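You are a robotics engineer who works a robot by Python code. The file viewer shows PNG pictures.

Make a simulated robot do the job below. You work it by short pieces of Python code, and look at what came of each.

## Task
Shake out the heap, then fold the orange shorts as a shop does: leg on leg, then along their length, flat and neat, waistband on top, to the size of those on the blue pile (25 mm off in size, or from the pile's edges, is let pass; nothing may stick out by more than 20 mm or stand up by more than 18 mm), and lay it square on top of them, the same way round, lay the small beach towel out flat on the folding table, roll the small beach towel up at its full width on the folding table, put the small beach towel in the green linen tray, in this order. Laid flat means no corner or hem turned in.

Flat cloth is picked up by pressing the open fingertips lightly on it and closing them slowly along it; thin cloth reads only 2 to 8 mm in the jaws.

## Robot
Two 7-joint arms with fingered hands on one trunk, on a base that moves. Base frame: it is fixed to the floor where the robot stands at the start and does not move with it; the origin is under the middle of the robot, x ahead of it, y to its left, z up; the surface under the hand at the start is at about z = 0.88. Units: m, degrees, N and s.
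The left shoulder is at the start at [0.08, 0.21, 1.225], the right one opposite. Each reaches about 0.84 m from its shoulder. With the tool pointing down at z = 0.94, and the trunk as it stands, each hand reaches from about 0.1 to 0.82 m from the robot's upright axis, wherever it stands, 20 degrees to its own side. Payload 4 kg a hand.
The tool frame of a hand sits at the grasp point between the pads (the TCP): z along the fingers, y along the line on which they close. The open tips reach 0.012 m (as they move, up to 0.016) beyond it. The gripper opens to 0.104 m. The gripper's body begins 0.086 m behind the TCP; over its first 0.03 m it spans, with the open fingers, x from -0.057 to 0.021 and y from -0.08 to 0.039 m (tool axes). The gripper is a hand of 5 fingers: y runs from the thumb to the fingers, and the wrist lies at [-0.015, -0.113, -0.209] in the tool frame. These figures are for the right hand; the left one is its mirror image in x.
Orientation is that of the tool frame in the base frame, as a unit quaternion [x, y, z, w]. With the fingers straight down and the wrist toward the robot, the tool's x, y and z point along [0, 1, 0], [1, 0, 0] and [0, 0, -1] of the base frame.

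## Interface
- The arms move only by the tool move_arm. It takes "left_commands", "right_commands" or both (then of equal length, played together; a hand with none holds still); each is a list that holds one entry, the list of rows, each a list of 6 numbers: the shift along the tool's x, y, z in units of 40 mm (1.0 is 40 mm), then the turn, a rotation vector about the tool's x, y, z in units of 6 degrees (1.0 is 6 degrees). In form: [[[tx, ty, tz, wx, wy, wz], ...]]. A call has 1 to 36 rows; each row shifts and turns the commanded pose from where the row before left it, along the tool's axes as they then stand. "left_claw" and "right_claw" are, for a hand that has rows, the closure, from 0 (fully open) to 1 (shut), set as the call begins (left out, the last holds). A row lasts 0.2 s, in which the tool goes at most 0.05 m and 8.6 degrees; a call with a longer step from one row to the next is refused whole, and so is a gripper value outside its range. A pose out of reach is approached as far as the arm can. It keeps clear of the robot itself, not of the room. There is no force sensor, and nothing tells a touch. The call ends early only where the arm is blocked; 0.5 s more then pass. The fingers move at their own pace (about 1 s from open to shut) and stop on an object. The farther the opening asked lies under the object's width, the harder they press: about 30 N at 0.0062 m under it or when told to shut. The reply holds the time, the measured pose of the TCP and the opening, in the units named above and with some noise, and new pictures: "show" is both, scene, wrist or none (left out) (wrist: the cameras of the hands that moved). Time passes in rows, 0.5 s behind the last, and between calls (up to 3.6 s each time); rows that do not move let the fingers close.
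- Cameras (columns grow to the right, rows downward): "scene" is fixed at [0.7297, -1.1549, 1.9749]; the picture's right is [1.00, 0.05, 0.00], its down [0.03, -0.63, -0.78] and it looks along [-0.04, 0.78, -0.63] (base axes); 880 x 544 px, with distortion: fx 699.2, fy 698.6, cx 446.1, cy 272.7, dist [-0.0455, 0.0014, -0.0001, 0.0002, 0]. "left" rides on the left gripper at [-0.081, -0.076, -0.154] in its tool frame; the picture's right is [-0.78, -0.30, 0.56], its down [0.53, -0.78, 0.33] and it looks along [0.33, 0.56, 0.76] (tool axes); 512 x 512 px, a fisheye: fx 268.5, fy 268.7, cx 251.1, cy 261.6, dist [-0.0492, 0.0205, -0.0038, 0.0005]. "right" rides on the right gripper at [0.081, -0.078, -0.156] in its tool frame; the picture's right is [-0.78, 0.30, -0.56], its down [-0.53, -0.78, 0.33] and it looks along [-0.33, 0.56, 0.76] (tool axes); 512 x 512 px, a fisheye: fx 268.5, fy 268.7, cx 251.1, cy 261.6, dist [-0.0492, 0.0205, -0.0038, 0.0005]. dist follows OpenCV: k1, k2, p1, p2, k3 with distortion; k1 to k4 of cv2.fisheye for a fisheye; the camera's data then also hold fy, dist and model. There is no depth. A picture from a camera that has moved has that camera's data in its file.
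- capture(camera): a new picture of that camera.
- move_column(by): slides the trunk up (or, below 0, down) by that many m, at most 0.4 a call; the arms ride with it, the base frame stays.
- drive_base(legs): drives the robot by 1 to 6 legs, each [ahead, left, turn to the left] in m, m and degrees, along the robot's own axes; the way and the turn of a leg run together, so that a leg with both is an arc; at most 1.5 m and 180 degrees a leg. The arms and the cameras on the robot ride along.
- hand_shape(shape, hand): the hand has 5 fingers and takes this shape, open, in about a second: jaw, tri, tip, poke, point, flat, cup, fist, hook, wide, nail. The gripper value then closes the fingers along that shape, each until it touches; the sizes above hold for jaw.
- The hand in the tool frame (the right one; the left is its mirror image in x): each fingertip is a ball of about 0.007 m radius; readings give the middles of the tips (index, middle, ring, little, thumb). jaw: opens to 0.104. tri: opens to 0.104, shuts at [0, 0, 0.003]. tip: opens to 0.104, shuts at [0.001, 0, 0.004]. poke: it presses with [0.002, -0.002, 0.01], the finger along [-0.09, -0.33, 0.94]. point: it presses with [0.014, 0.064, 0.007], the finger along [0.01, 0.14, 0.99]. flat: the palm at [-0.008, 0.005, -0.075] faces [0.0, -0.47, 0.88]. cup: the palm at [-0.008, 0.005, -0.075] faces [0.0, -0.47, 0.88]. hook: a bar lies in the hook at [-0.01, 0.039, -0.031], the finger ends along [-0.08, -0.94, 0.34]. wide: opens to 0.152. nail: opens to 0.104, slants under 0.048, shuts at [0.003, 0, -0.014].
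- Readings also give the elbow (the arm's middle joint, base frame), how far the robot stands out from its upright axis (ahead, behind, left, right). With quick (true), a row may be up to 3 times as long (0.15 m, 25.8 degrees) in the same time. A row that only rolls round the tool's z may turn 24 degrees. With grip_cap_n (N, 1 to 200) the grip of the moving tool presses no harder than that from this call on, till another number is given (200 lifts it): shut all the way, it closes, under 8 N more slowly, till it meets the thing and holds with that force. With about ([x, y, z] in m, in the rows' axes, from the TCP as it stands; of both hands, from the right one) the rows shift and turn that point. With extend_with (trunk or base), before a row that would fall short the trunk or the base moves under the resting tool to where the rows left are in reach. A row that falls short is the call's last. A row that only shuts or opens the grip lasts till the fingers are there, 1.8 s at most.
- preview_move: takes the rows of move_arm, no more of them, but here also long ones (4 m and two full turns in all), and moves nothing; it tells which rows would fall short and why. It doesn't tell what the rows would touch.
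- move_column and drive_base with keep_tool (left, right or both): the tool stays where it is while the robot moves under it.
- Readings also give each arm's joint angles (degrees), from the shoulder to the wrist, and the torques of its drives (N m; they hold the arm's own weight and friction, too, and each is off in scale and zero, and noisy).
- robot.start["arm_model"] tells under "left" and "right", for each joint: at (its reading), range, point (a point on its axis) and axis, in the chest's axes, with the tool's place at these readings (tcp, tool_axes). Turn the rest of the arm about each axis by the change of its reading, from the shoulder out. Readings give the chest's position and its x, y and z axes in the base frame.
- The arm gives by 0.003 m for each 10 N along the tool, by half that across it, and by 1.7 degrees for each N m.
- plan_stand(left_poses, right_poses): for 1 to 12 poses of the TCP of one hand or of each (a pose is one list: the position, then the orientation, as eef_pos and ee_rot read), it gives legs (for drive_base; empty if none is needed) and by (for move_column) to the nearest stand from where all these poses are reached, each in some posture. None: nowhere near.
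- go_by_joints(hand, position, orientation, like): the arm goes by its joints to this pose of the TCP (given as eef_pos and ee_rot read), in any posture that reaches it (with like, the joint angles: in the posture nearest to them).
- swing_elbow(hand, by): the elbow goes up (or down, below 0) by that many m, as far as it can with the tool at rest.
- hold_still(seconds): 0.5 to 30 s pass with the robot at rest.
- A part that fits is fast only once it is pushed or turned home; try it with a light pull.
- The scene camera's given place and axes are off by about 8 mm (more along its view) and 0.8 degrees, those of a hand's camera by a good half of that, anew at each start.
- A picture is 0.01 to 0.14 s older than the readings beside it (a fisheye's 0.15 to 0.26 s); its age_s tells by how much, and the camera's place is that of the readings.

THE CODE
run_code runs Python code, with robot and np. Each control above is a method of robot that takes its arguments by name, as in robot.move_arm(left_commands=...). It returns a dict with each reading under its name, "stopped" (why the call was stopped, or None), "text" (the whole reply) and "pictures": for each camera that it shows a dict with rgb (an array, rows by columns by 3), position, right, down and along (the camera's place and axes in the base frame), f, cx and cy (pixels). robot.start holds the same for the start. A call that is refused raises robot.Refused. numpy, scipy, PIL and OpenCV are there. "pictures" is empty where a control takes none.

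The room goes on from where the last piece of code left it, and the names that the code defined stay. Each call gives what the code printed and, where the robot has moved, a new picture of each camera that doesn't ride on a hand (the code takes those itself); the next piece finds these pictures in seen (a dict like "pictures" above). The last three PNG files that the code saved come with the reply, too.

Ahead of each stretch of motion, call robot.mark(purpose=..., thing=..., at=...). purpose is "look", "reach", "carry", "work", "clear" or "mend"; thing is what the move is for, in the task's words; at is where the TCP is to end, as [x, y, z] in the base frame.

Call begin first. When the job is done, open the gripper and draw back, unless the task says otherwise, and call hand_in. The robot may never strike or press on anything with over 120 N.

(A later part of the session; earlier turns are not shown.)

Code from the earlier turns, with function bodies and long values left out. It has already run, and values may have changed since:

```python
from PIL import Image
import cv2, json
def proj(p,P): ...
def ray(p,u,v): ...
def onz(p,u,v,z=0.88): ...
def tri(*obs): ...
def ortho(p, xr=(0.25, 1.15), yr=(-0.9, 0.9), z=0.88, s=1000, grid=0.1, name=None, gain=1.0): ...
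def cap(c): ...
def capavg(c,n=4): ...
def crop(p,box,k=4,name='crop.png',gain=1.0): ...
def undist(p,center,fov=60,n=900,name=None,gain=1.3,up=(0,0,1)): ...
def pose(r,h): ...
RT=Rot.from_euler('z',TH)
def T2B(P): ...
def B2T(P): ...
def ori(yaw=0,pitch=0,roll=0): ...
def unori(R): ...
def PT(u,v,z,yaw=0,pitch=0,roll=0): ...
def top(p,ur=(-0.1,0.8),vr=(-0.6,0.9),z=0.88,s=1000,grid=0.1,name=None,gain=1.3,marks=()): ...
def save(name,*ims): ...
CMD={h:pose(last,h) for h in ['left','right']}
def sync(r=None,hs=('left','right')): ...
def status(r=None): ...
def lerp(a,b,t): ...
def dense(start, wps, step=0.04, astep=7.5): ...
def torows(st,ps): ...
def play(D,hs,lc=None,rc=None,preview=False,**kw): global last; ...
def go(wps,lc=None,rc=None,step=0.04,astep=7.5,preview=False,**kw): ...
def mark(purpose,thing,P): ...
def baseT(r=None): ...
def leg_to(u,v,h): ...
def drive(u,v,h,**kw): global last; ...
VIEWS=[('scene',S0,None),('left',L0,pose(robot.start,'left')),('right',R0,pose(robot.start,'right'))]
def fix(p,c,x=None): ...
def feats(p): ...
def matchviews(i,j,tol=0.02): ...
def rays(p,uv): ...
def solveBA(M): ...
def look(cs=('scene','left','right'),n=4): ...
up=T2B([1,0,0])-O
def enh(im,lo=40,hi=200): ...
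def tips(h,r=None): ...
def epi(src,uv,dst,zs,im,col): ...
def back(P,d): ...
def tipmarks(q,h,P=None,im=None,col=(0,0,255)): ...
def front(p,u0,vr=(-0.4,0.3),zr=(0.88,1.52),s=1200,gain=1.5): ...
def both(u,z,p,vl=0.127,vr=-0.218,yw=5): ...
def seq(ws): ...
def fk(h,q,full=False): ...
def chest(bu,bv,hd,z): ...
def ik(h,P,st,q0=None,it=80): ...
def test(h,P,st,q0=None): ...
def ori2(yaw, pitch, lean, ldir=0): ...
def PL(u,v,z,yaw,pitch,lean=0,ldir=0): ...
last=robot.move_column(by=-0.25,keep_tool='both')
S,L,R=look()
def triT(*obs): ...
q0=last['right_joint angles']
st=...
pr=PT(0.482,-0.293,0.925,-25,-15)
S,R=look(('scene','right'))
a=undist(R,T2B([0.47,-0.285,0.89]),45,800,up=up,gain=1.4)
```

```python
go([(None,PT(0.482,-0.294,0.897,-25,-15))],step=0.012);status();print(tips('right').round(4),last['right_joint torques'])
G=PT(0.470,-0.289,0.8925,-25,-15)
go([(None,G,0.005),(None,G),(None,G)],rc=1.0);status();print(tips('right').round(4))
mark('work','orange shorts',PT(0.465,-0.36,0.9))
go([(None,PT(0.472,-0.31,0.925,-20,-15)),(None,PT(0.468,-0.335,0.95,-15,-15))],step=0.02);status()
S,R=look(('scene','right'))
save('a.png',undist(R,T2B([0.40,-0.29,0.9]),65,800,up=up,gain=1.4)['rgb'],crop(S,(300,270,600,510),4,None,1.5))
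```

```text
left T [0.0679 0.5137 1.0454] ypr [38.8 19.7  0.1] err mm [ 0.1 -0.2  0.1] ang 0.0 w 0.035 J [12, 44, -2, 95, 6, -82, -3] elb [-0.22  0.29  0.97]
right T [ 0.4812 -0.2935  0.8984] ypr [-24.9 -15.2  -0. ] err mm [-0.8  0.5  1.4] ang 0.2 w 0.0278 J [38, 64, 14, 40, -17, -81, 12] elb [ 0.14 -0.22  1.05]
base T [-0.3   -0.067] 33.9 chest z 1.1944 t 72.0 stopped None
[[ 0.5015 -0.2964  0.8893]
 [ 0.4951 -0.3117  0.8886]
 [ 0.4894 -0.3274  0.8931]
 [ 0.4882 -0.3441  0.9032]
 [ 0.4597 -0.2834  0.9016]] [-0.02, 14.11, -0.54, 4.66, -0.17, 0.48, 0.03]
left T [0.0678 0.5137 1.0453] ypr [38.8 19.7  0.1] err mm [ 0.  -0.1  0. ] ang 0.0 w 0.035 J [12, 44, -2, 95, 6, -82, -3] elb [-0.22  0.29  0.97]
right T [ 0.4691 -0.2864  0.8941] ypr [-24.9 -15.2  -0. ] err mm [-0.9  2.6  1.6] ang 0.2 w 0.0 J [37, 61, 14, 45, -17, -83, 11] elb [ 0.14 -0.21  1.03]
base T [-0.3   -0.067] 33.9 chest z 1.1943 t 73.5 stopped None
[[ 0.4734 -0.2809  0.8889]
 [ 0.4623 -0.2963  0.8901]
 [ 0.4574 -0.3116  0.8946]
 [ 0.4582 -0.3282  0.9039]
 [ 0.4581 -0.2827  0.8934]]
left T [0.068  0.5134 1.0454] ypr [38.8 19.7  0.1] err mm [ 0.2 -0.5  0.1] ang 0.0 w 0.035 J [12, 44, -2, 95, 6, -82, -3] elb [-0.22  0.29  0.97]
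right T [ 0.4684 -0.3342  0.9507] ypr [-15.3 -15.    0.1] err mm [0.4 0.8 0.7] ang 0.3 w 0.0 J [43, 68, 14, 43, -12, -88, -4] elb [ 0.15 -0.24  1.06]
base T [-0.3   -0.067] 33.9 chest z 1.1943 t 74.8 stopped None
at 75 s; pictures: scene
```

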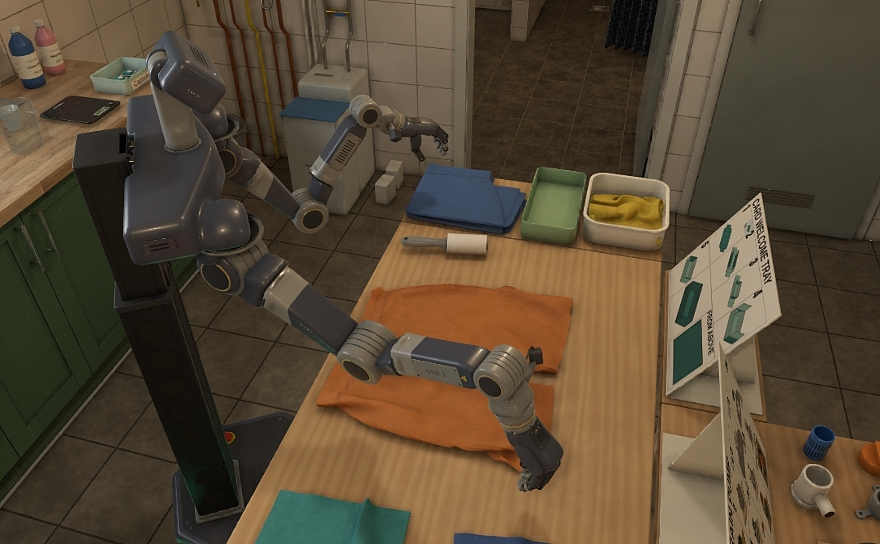

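View /workdir/runs/start0/a.png

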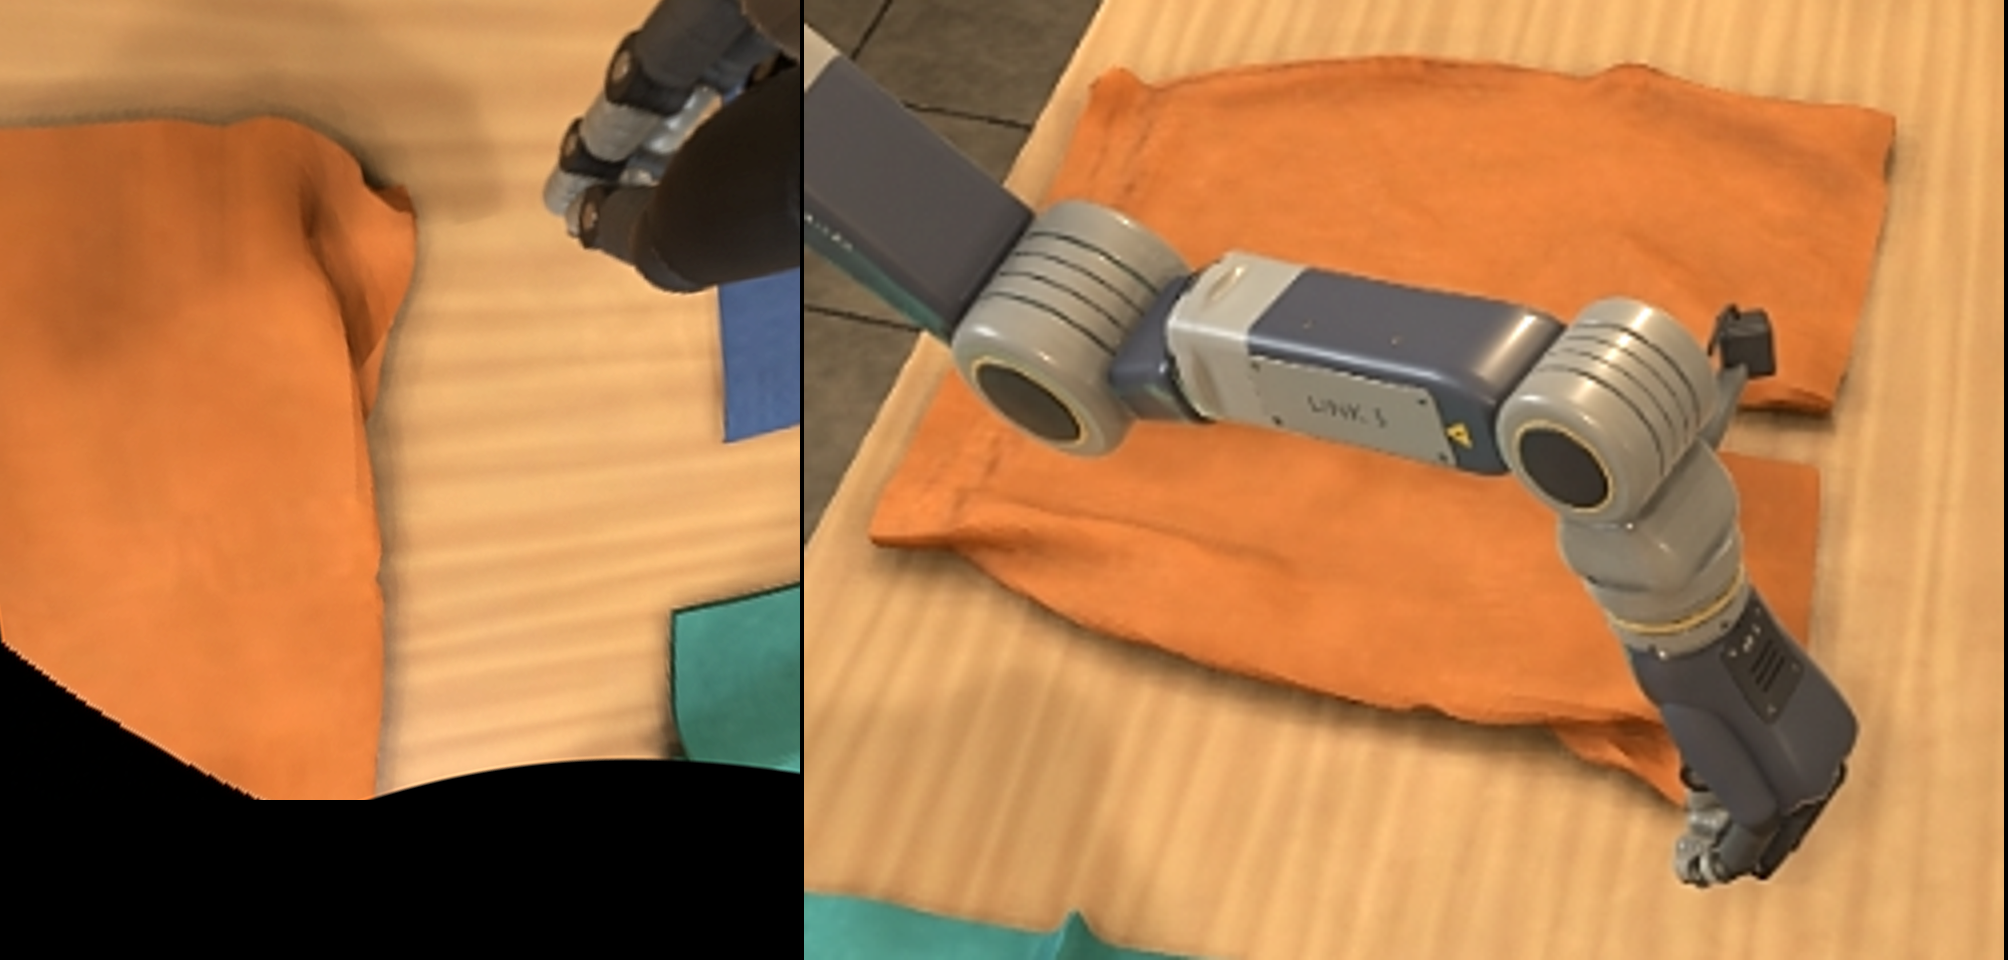

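```python
_save=save
def save(name,*ims):
    h=max(i.shape[0] for i in ims)
    im=Image.fromarray(np.hstack([np.pad(i,((0,h-i.shape[0]),(0,4),(0,0))) for i in ims]))
    if im.width>1900: im=im.resize((1900,int(im.height*1900/im.width)),Image.LANCZOS)
    im.save(name)
save('a.png',top(R,(0.36,0.52),(-0.35,-0.19),0.89,3500,0.02),top(S,(0.36,0.52),(-0.35,-0.19),0.89,3500,0.02))
```

```text
at 75 s; pictures: a.png
```

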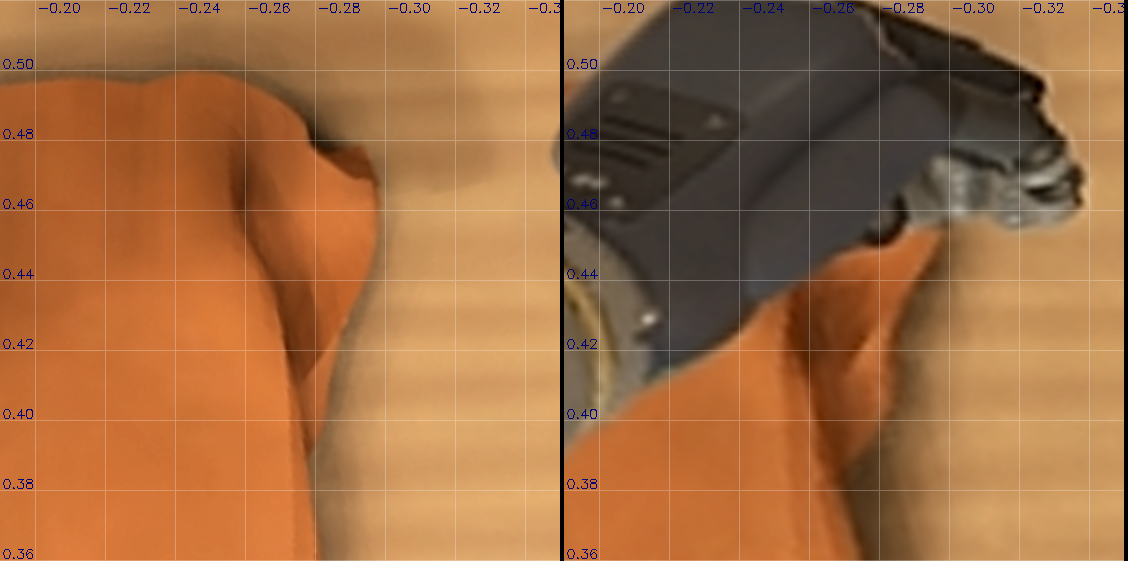

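```python
def zrep(h):
    p,Rr=pose(last,h);print(h,'cmd z',round(CMD[h][0][2],4),'z',round(p[2],4),'tips z',tips(h)[:,2].round(4),'w',last[h+'_gripper_width'],'tq',last[h+'_joint torques'])
mark('mend','orange shorts',PT(0.463,-0.286,0.89))
go([(None,PT(0.463,-0.292,0.925,-10,-4),0.03),(None,PT(0.463,-0.287,0.896,-10,-4),0.012)],rc=0.52);zrep('right')
go([(None,PT(0.463,-0.287,0.8885,-10,-4),0.004)]);zrep('right');print(tips('right').round(4))
R,=look(('right',))
save('a.png',undist(R,T2B([0.46,-0.285,0.89]),45,700,up=up,gain=1.4)['rgb'])
```

```text
right cmd z 0.896 z 0.8975 tips z [0.8916 0.8915 0.8948 0.9073 0.8969] w 0.0485 tq [0.13, 12.33, -1.05, 4.53, -0.07, 1.02, 0.09]
right cmd z 0.8885 z 0.8935 tips z [0.8879 0.8882 0.8912 0.9037 0.8926] w 0.0491 tq [0.24, 8.43, -0.19, 2.8, -0.35, 0.05, -0.01]
[[ 0.4952 -0.2835  0.8879]
 [ 0.4911 -0.2999  0.8882]
 [ 0.4901 -0.3159  0.8912]
 [ 0.4901 -0.3321  0.9037]
 [ 0.4306 -0.2779  0.8926]]
at 78 s; pictures: scene, a.png
```

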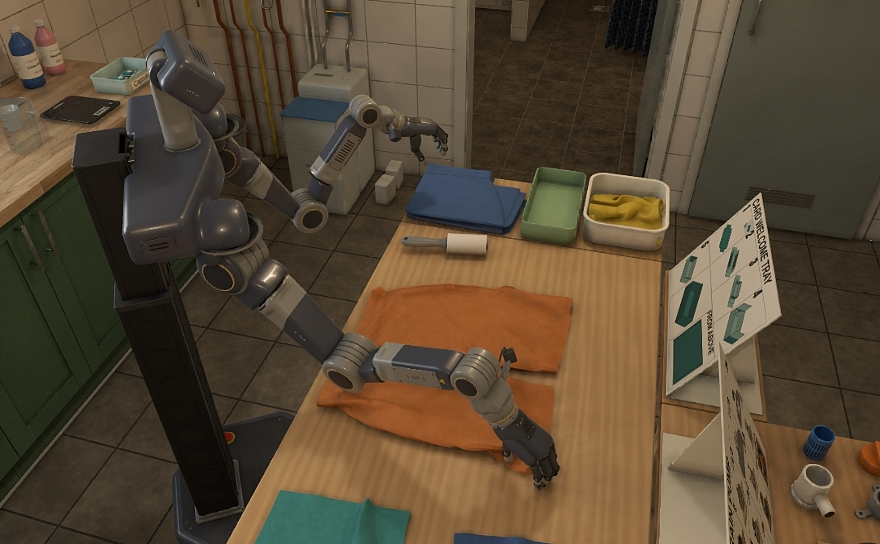

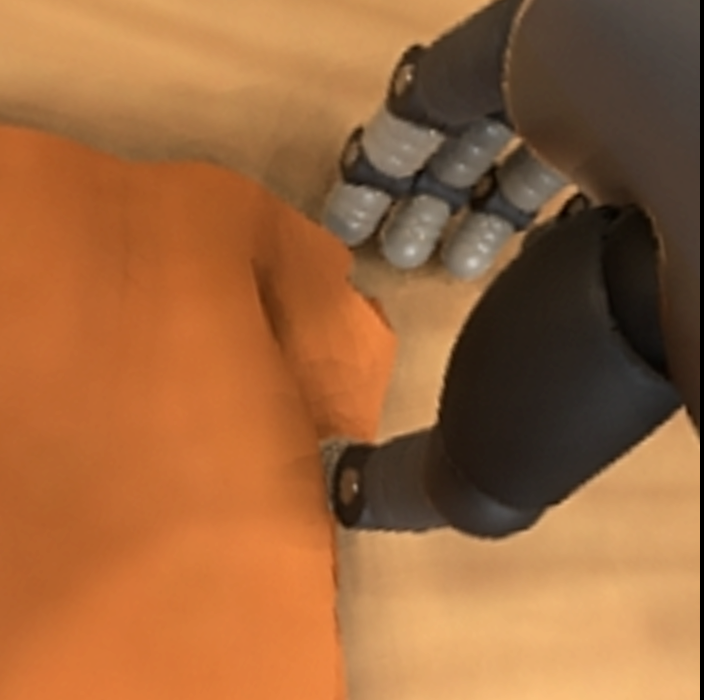

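```python
G=CMD['right']
go([(None,G)]*5,rc=1.0);zrep('right');print(tips('right').round(4))
R,=look(('right',));i1=undist(R,T2B([0.46,-0.285,0.89]),45,700,up=up,gain=1.4)['rgb']
mark('work','orange shorts',PT(0.465,-0.36,0.9))
go([(None,PT(0.465,-0.30,0.915,-10,-4))],step=0.012);zrep('right')
R,=look(('right',))
save('a.png',i1,undist(R,T2B([0.45,-0.285,0.9]),45,700,up=up,gain=1.4)['rgb'])
```

```text
right cmd z 0.8885 z 0.8936 tips z [0.8874 0.8888 0.894  0.9056 0.8904] w 0.0067 tq [0.14, 9.24, -0.45, 1.89, -0.31, -0.06, 0.01]
[[ 0.4936 -0.284   0.8874]
 [ 0.463  -0.295   0.8888]
 [ 0.4611 -0.3115  0.894 ]
 [ 0.4589 -0.3273  0.9056]
 [ 0.4513 -0.2813  0.8904]]
right cmd z 0.915 z 0.9151 tips z [0.9102 0.9148 0.9143 0.927  0.9185] w 0.0028 tq [0.31, 13.14, -0.73, 3.86, -0.05, 1.31, 0.05]
at 81 s; pictures: scene, a.png
```

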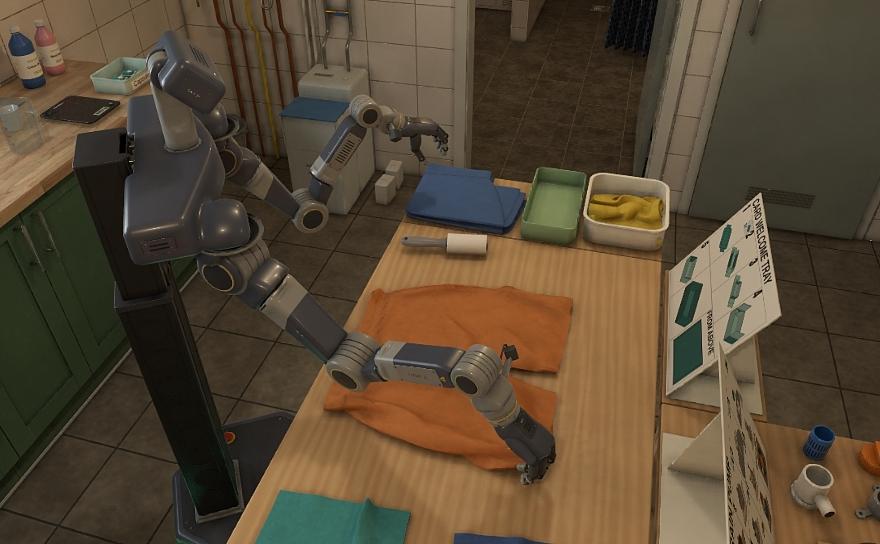

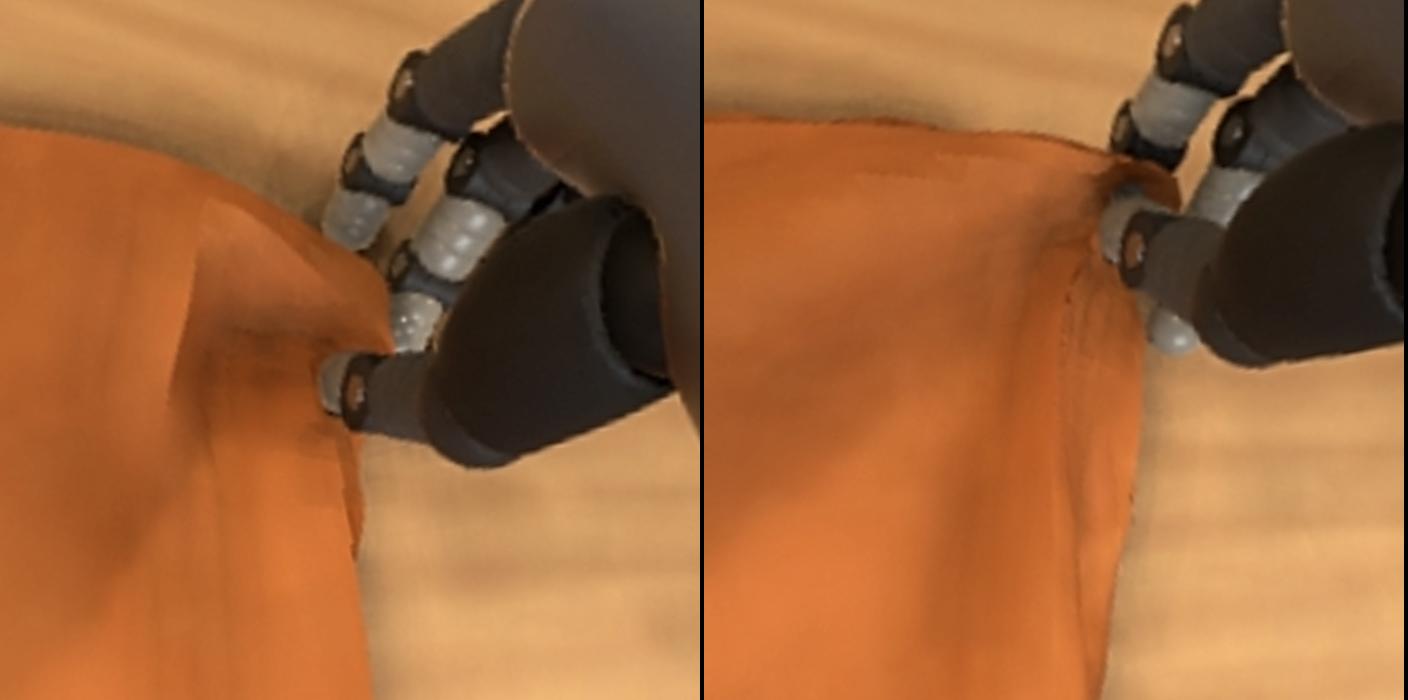

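```python
print(tips('right').round(4))
go([(None,PT(0.47,-0.325,0.955,-10,-6)),(None,PT(0.475,-0.335,0.985,-10,-8))],step=0.02);zrep('right')
S,R=look(('scene','right'))
save('a.png',undist(R,T2B([0.38,-0.27,0.92]),70,800,up=up,gain=1.4)['rgb'],crop(S,(310,270,585,510),4,None,1.5))
```

```text
[[ 0.4873 -0.2958  0.9102]
 [ 0.4549 -0.3064  0.9148]
 [ 0.4658 -0.3263  0.9143]
 [ 0.4661 -0.3417  0.927 ]
 [ 0.4759 -0.2944  0.9185]]
right cmd z 0.985 z 0.9862 tips z [0.9802 0.9864 0.9847 0.9971 0.9888] w 0.0031 tq [0.53, 14.54, -0.93, 4.48, -0.05, 1.12, 0.03]
at 83 s; pictures: scene, a.png
```

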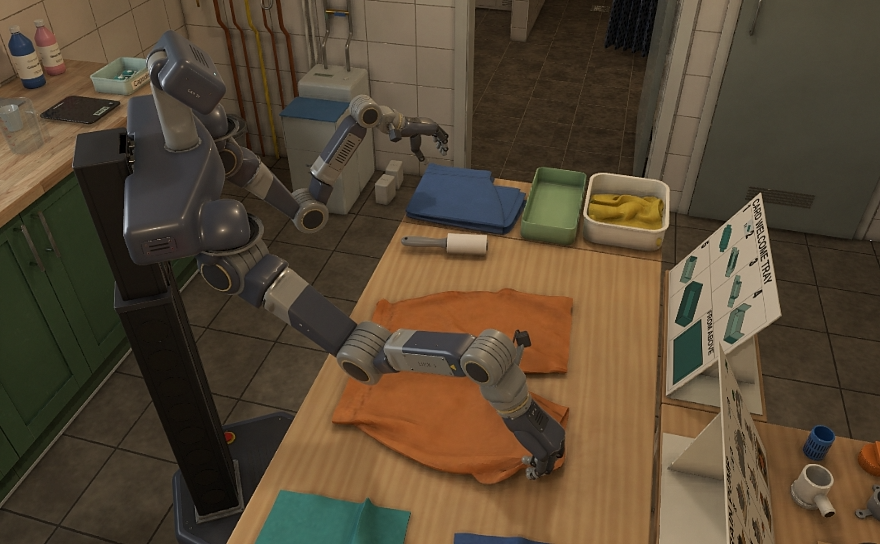

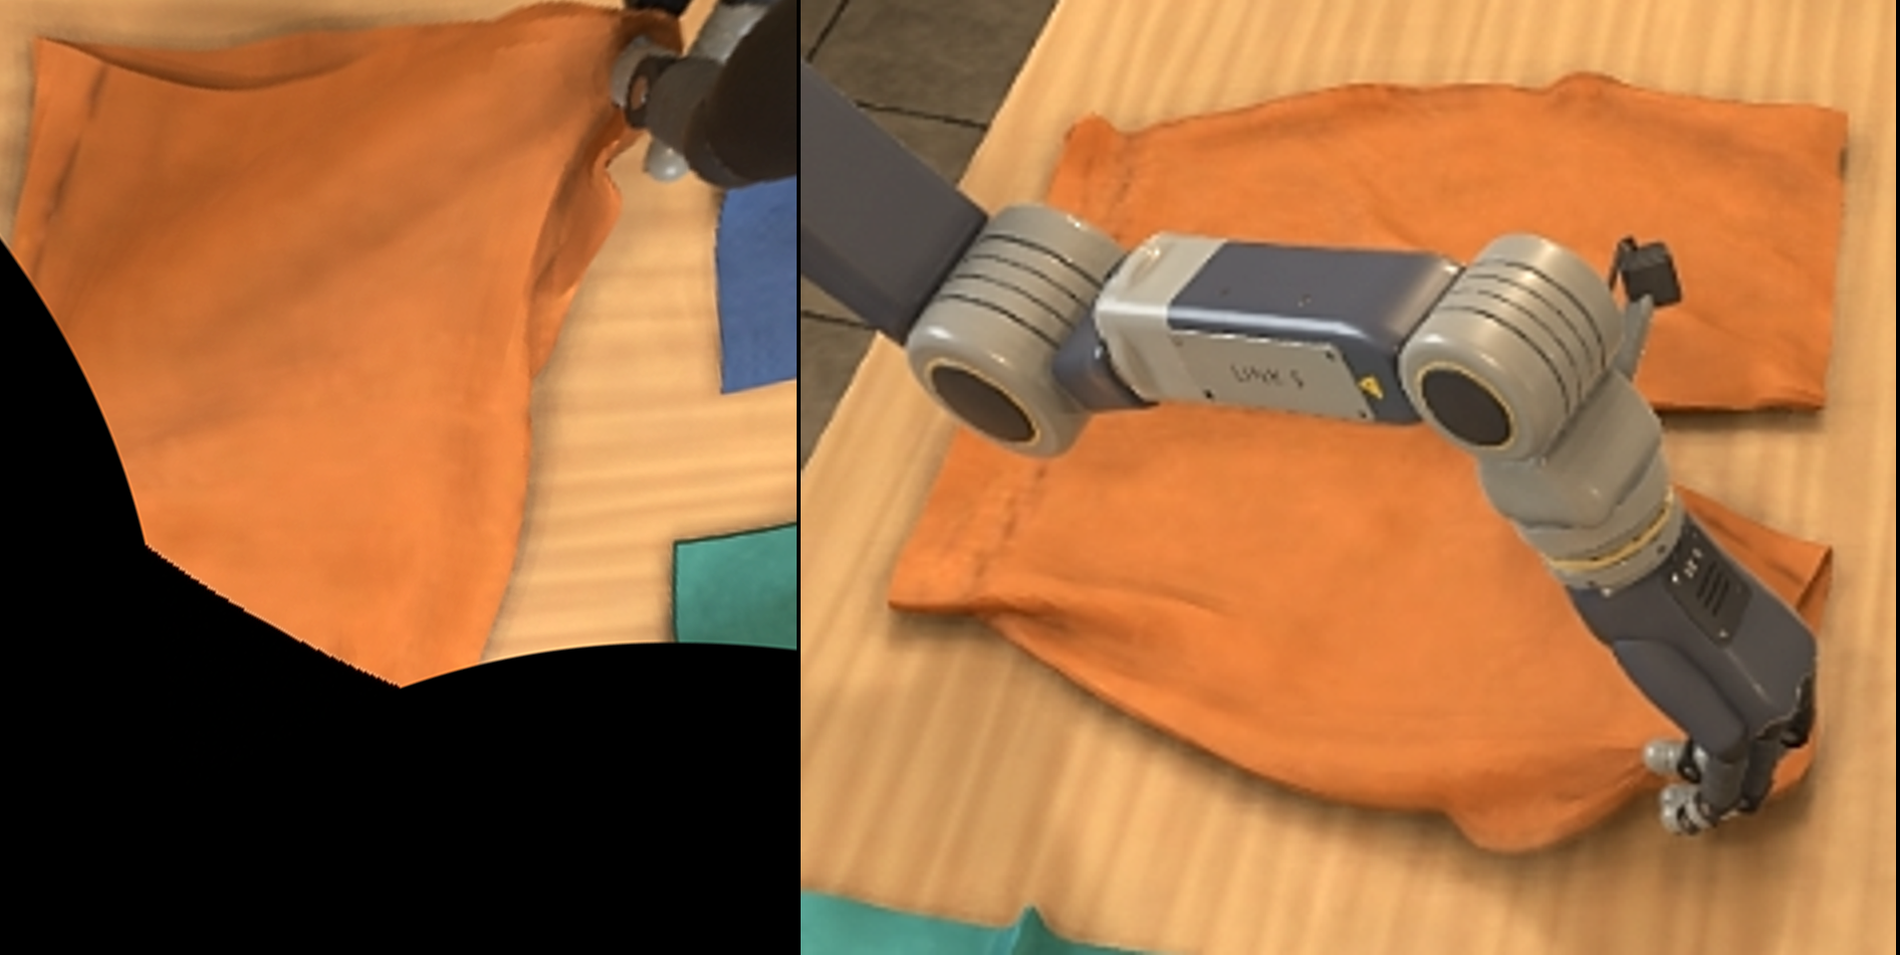

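```python
go([(None,PT(0.468,-0.36,0.94,-10,-10)),(None,PT(0.462,-0.375,0.899,-10,-12))],step=0.02)
mark('clear','orange shorts',PT(0.47,-0.39,0.96))
G=CMD['right']
go([(None,G),(None,PT(0.468,-0.378,0.903,-10,-12)),(None,PT(0.48,-0.39,0.93,-10,-10),0.015),(None,PT(0.42,-0.42,1.05,0,10))],rc=0.55);status()
S,R=look(('scene','right'))
save('a.png',top(R,(0.0,0.58),(-0.42,0.25),0.888,1400,0.05),top(S,(0.0,0.58),(-0.42,0.25),0.888,1400,0.05))
```

```text
left T [0.0665 0.5131 1.0464] ypr [38.8 19.7  0.1] err mm [-1.3 -0.7  1.1] ang 0.0 w 0.035 J [12, 44, -2, 95, 6, -82, -3] elb [-0.22  0.29  0.97]
right T [ 0.4184 -0.4187  1.0513] ypr [-0.1 10.2  0. ] err mm [-1.6  1.3  1.3] ang 0.2 w 0.0473 J [52, 60, 21, 75, 8, -93, -33] elb [ 0.12 -0.27  1.03]
base T [-0.3   -0.067] 33.9 chest z 1.1939 t 88.5 stopped None
at 89 s; pictures: scene, a.png
```

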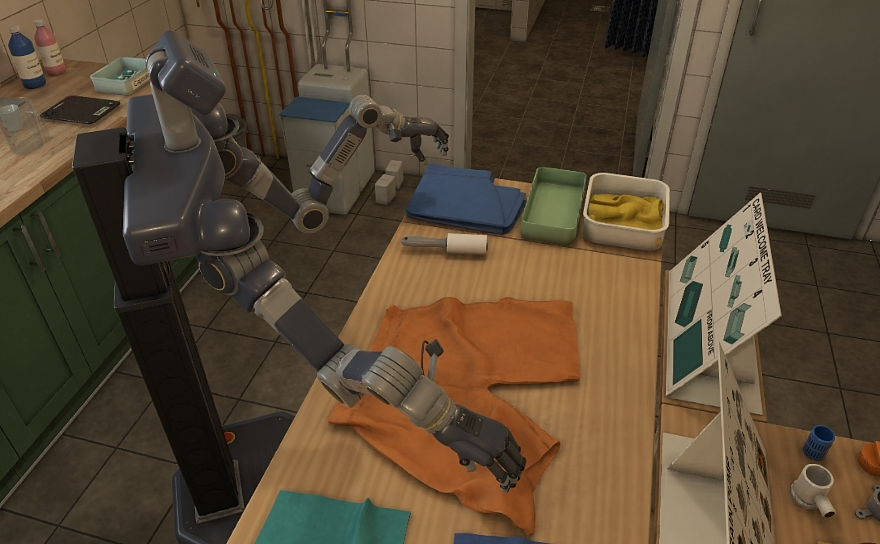

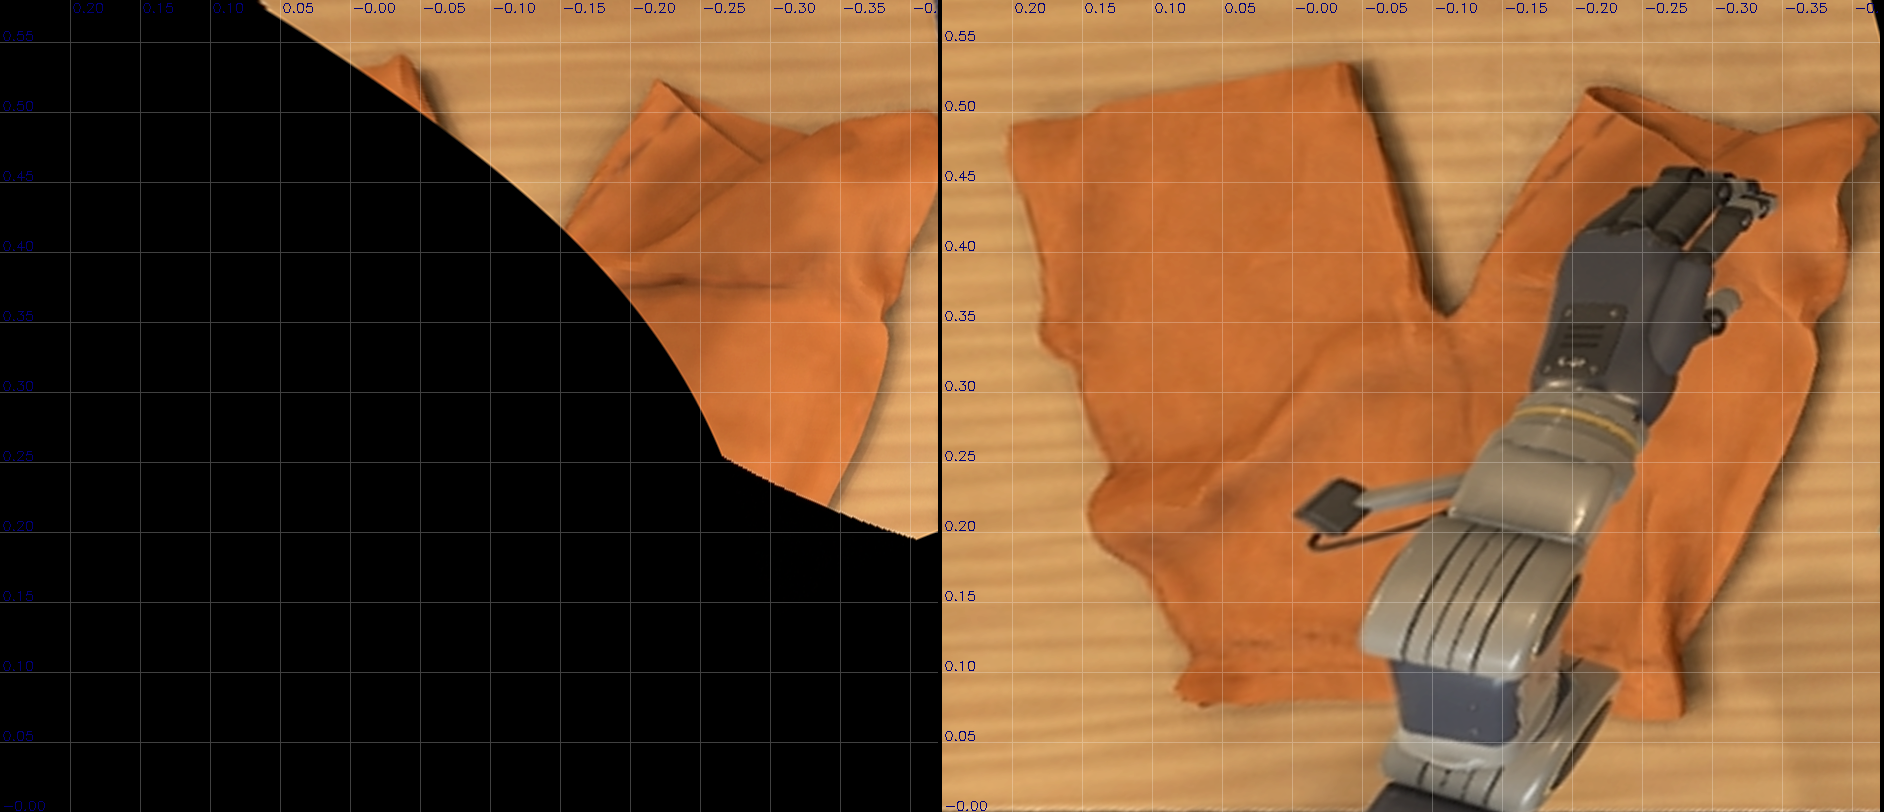

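```python
sync()
pl=PL(0.06,0.13,0.99,-60,10,25);pr=PT(0.24,-0.38,1.12,15,15)
for st in [(-0.3,-0.067,34,1.194),(-0.304,-0.07,0,1.194),(-0.304,-0.07,0,1.3)]:
    q=test('left',pl,st,last['left_joint angles']);test('left',PL(0.095,0.075,0.897,-85,0,35),st,q);test('right',pr,st,last['right_joint angles'])
go([(pl,pr)],preview=True);
```

```text
left [0.06 0.13 0.99] err 0.1 q [4, 23, -18, 112, 60, -90, -63] elbow [-0.28  0.22  0.91] wrist [-0.08  0.26  1.13]
left [0.095 0.075 0.897] err 0.1 q [-4, 22, -29, 100, 47, -80, -87] elbow [-0.28  0.21  0.91] wrist [-0.03  0.19  1.07]
right [ 0.24 -0.38  1.12] err 0.2 q [90, 55, -7, 106, 59, -114, -17] elbow [ 0.01 -0.39  1.  ] wrist [ 0.08 -0.44  1.29]
left [0.06 0.13 0.99] err 0.1 q [35, 6, 6, 133, 68, -108, -68] elbow [-0.22  0.15  0.89] wrist [-0.08  0.27  1.13]
left [0.095 0.075 0.897] err 0.0 q [22, -3, -8, 125, 44, -92, -97] elbow [-0.26  0.13  0.9 ] wrist [-0.03  0.19  1.07]
right [ 0.24 -0.38  1.12] err 0.0 q [21, 57, 8, 99, 27, -111, -22] elbow [-0.   -0.36  1.01] wrist [ 0.08 -0.44  1.29]
left [0.06 0.13 0.99] err 0.0 q [32, -12, 7, 122, 64, -94, -94] elbow [-0.29  0.1   1.01] wrist [-0.08  0.27  1.13]
left [0.095 0.075 0.897] err 0.1 q [20, -13, -5, 111, 46, -76, -115] elbow [-0.31  0.11  1.01] wrist [-0.03  0.19  1.07]
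right [ 0.24 -0.38  1.12] err 0.0 q [16, 38, 14, 102, 26, -99, -32] elbow [-0.06 -0.32  1.05] wrist [ 0.08 -0.44  1.29]
every row is in reach
left fingertips at the last pose, as now bent (base frame): [[0.536, 0.089, 0.994], [0.551, 0.095, 1.0], [0.564, 0.101, 1.01], [0.572, 0.108, 1.026], [0.531, 0.14, 0.978]]
right fingertips at the last pose, as now bent (base frame): [[0.636, -0.415, 1.123], [0.637, -0.432, 1.123], [0.637, -0.449, 1.127], [0.637, -0.463, 1.139], [0.577, -0.424, 1.108]]
at 89 s; pictures: scene
```

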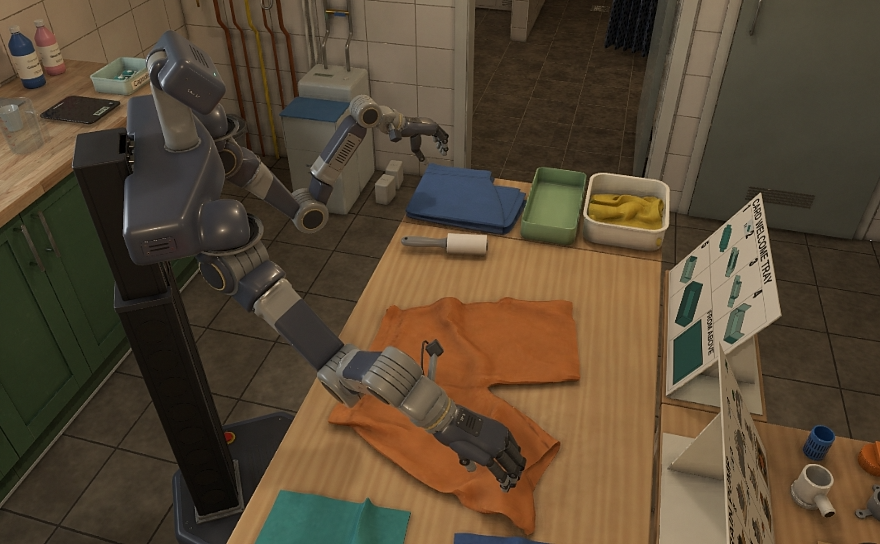

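```python
Lp,=look(('left',),8)
top(Lp,(-0.05,0.75),(0.3,0.85),0.915,1200,0.05,name='b.png',gain=1.1)
mark('mend','orange shorts',PT(0.095,0.075,0.897))
pl=PL(0.085,0.085,0.945,-80,0,33)
go([(PL(0.07,0.25,1.02,-30,15,15),PT(0.31,-0.41,1.09,10,12)),(pl,pr)],lc=0.55,step=0.045);status()
S,L=look(('scene','left'))
a=undist(L,T2B([0.11,0.07,0.89]),50,800,gain=1.2)
save('a.png',a['rgb'],top(L,(0.03,0.25),(-0.15,0.17),0.89,3000,0.02,gain=1.2))
```

```text
left T [0.0843 0.0854 0.9466] ypr [-81.7   5.6  32.6] err mm [-0.7  0.4  1.6] ang 0.2 w 0.0458 J [-4, 26, -26, 106, 49, -88, -77] elb [-0.26  0.21  0.92]
right T [ 0.2411 -0.3792  1.1201] ypr [15.2 15.  -0.1] err mm [1.1 0.8 0.1] ang 0.2 w 0.0473 J [87, 54, -5, 107, 57, -115, -18] elb [ 0.02 -0.39  1.  ]
base T [-0.3   -0.067] 33.9 chest z 1.1947 t 93.4 stopped None
at 93 s; pictures: scene, b.png, a.png
```

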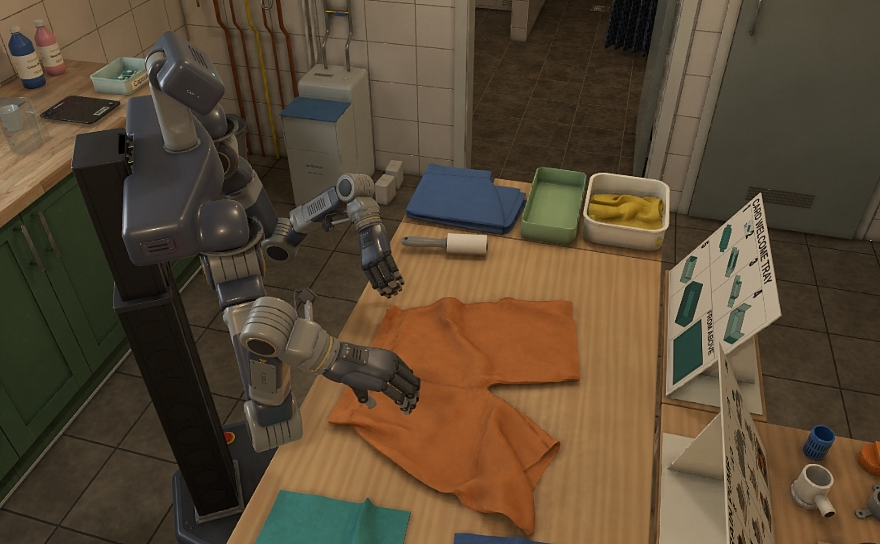

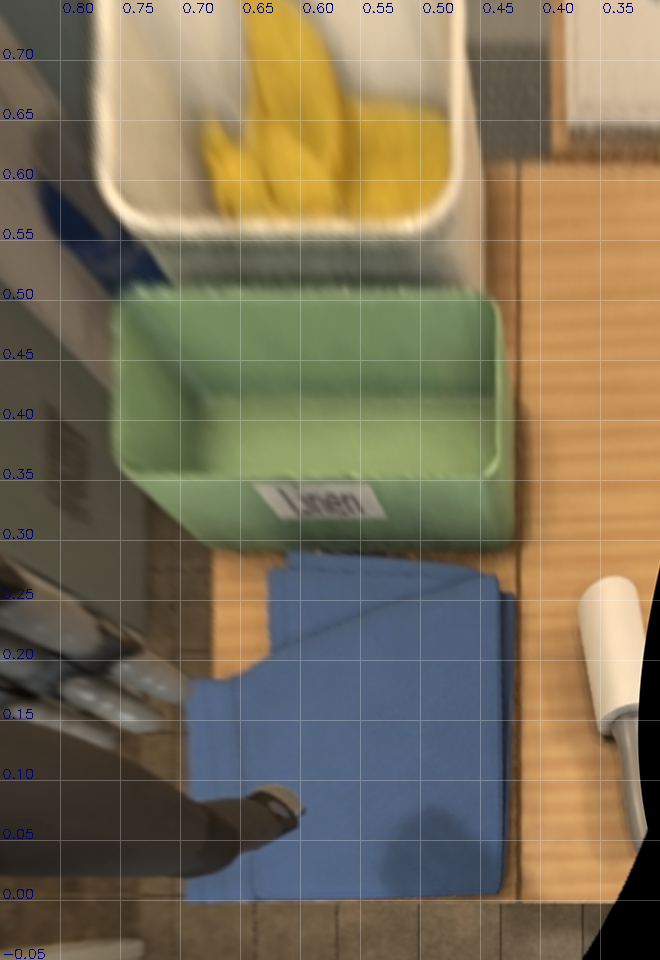

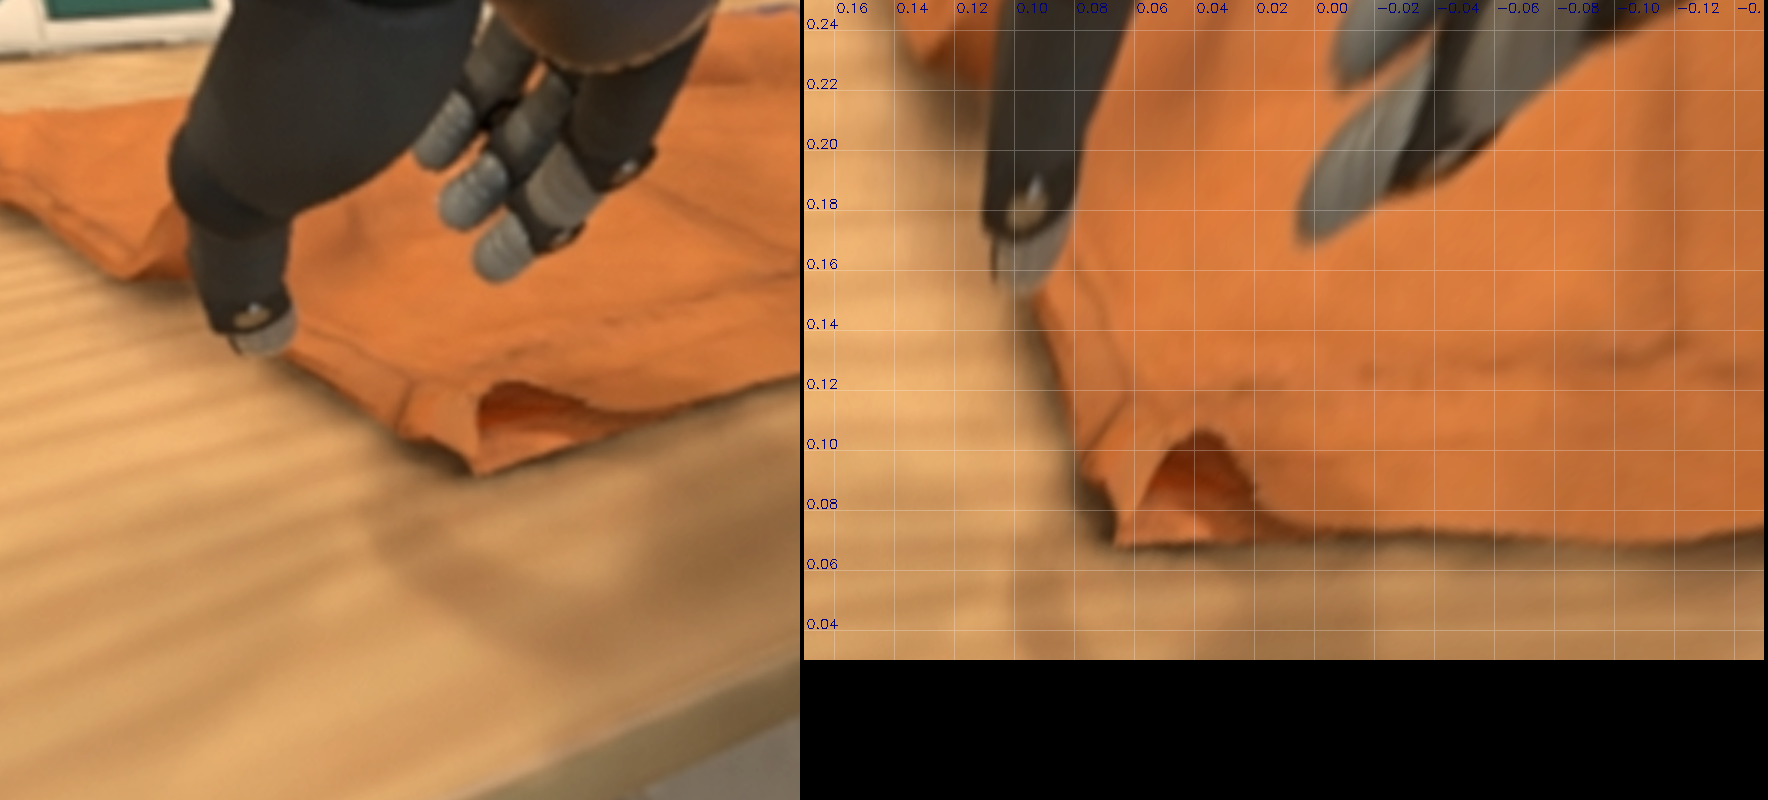

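```python
b=undist(S,T2B([0.1,0.06,0.89]),7,800,gain=1.5)
ib=b['rgb'].copy()
for uv,col in [((480,473),(0,0,255)),((510,383),(0,140,0)),((480,400),(255,255,255)),((412,381),(0,0,0))]:
    for z in np.arange(0.882,0.92,0.006):
        P=onz(a,*uv,z);u_,v_=proj(b,P);cv2.circle(ib,(int(u_),int(v_)),3,col,-1);cv2.putText(ib,f'{z:.3f}'[2:],(int(u_)-12,int(v_)+14),0,0.35,col,1)
    print(uv,[B2T(onz(a,*uv,z)).round(3).tolist() for z in [0.884,0.894,0.9,0.906,0.912]])
save('a.png',ib)
print(tips('left').round(4))
```

```text
(480, 473) [[0.076, 0.061, 0.884], [0.064, 0.068, 0.894], [0.058, 0.072, 0.9], [0.051, 0.076, 0.906], [0.044, 0.08, 0.912]]
(510, 383) [[0.113, 0.03, 0.884], [0.099, 0.038, 0.894], [0.091, 0.044, 0.9], [0.083, 0.049, 0.906], [0.075, 0.054, 0.912]]
(480, 400) [[0.108, 0.043, 0.884], [0.095, 0.051, 0.894], [0.087, 0.056, 0.9], [0.079, 0.061, 0.906], [0.071, 0.065, 0.912]]
(412, 381) [[0.127, 0.058, 0.884], [0.113, 0.065, 0.894], [0.104, 0.069, 0.9], [0.095, 0.073, 0.906], [0.086, 0.077, 0.912]]
[[0.086  0.0537 0.943 ]
 [0.0992 0.0566 0.9523]
 [0.1115 0.0605 0.9649]
 [0.1179 0.0602 0.9829]
 [0.0815 0.1169 0.9407]]
at 93 s; pictures: a.png
```

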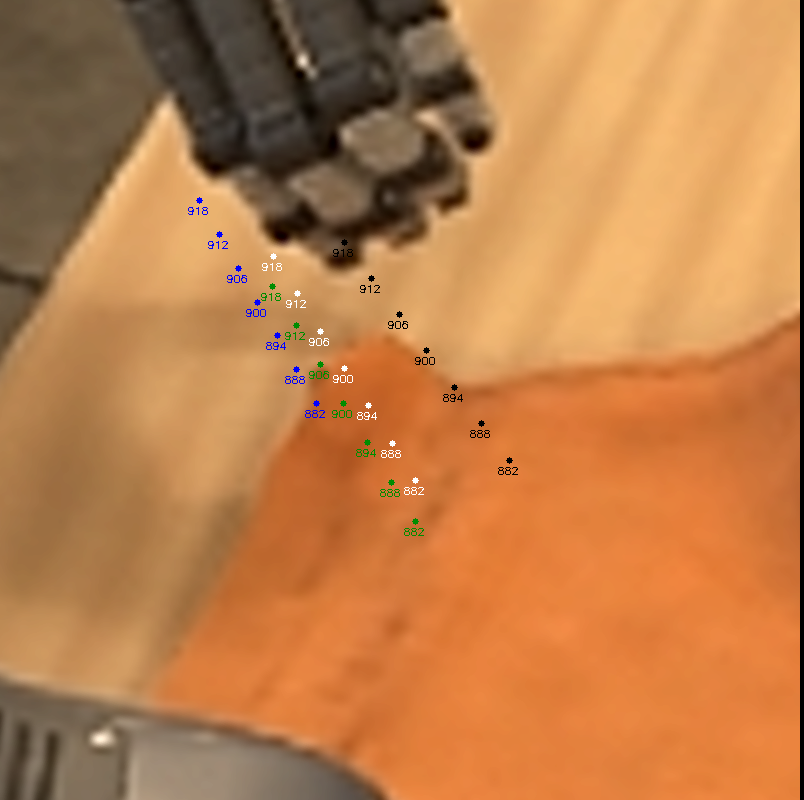

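```python
def tipat(Rr,P,h,w,which):
    # TCP pose that puts a tip centre at table point P, for the opening w
    sx=-1 if h=='left' else 1;y=w/2+0.007
    t={'thumb':[0,-y,0.003],'index':[0.006*sx,y,0.004],'middle':[-0.011*sx,y,0.004]}[which]
    return (T2B(P)-Rr.apply(t),Rr)
def lift(P,dz=0,du=0,dv=0): return (P[0]+RT.apply([du,dv,dz]),P[1])
Rr=ori2(-85,15,30)
G=tipat(Rr,[0.098,0.085,0.8895],'left',0.03,'thumb')
go([(lift(G,0.02),None,0.02),(G,None,0.008)],lc=0.71);zrep('left');print(tips('left').round(4))
L,=look(('left',));i1=undist(L,T2B([0.10,0.06,0.895]),35,600,gain=1.2)['rgb']
save('a.png',i1)
```

```text
left cmd z 0.8978 z 0.898 tips z [0.8971 0.9061 0.9181 0.9351 0.8892] w 0.0291 tq [-0.28, 8.24, 1.84, 5.62, 0.95, 0.78, -0.11]
[[0.09   0.0428 0.8971]
 [0.1043 0.0438 0.9061]
 [0.1164 0.0454 0.9181]
 [0.1222 0.0482 0.9351]
 [0.0955 0.0874 0.8892]]
at 95 s; pictures: scene, a.png
```

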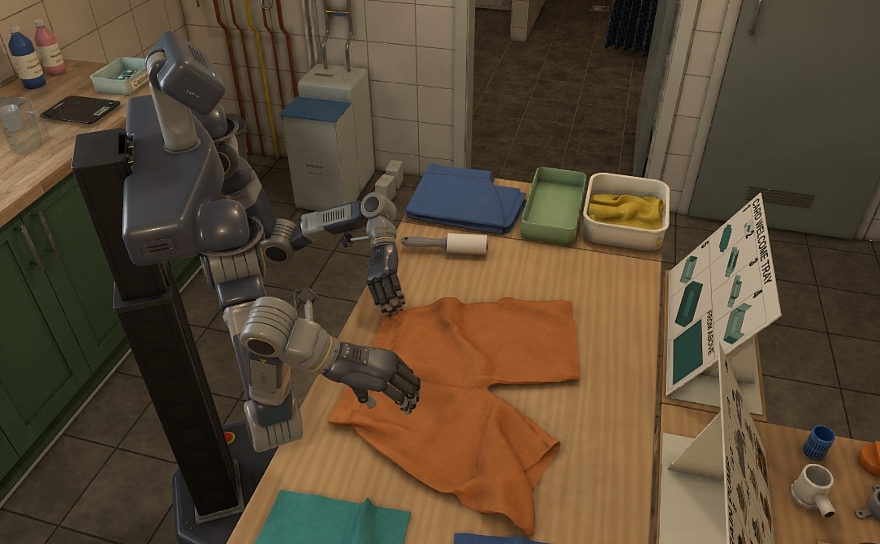

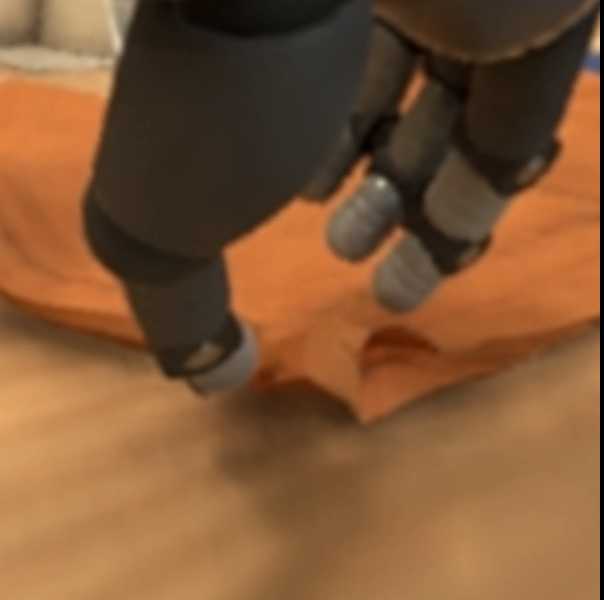

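```python
G=lift(CMD['left'],-0.002,0.004,0)
go([(G,None)]*3,lc=1.0);zrep('left');print(tips('left').round(4))
L,=look(('left',));i1=undist(L,T2B([0.10,0.06,0.895]),35,600,gain=1.2)['rgb']
go([(lift(G,0.05,0,-0.02),None,0.02)]);zrep('left')
S,L=look(('scene','left'));i2=undist(L,T2B([0.10,0.03,0.925]),45,600,gain=1.2)['rgb']
save('a.png',i1,i2,undist(S,T2B([0.1,0.03,0.92]),9,600,gain=1.5)['rgb'])
```

```text
left cmd z 0.8958 z 0.8952 tips z [0.8915 0.899  0.9108 0.9293 0.8892] w 0.0044 tq [-0.08, 7.95, 1.91, 5.31, 1.06, 0.75, -0.16]
[[0.0928 0.057  0.8915]
 [0.1084 0.0595 0.899 ]
 [0.1202 0.0595 0.9108]
 [0.1274 0.0617 0.9293]
 [0.099  0.0778 0.8892]]
left cmd z 0.9458 z 0.9468 tips z [0.9405 0.9491 0.9609 0.9779 0.9463] w 0.0002 tq [-0.2, 8.9, 2.32, 5.05, 1.04, 0.95, -0.19]
at 97 s; pictures: scene, a.png
```

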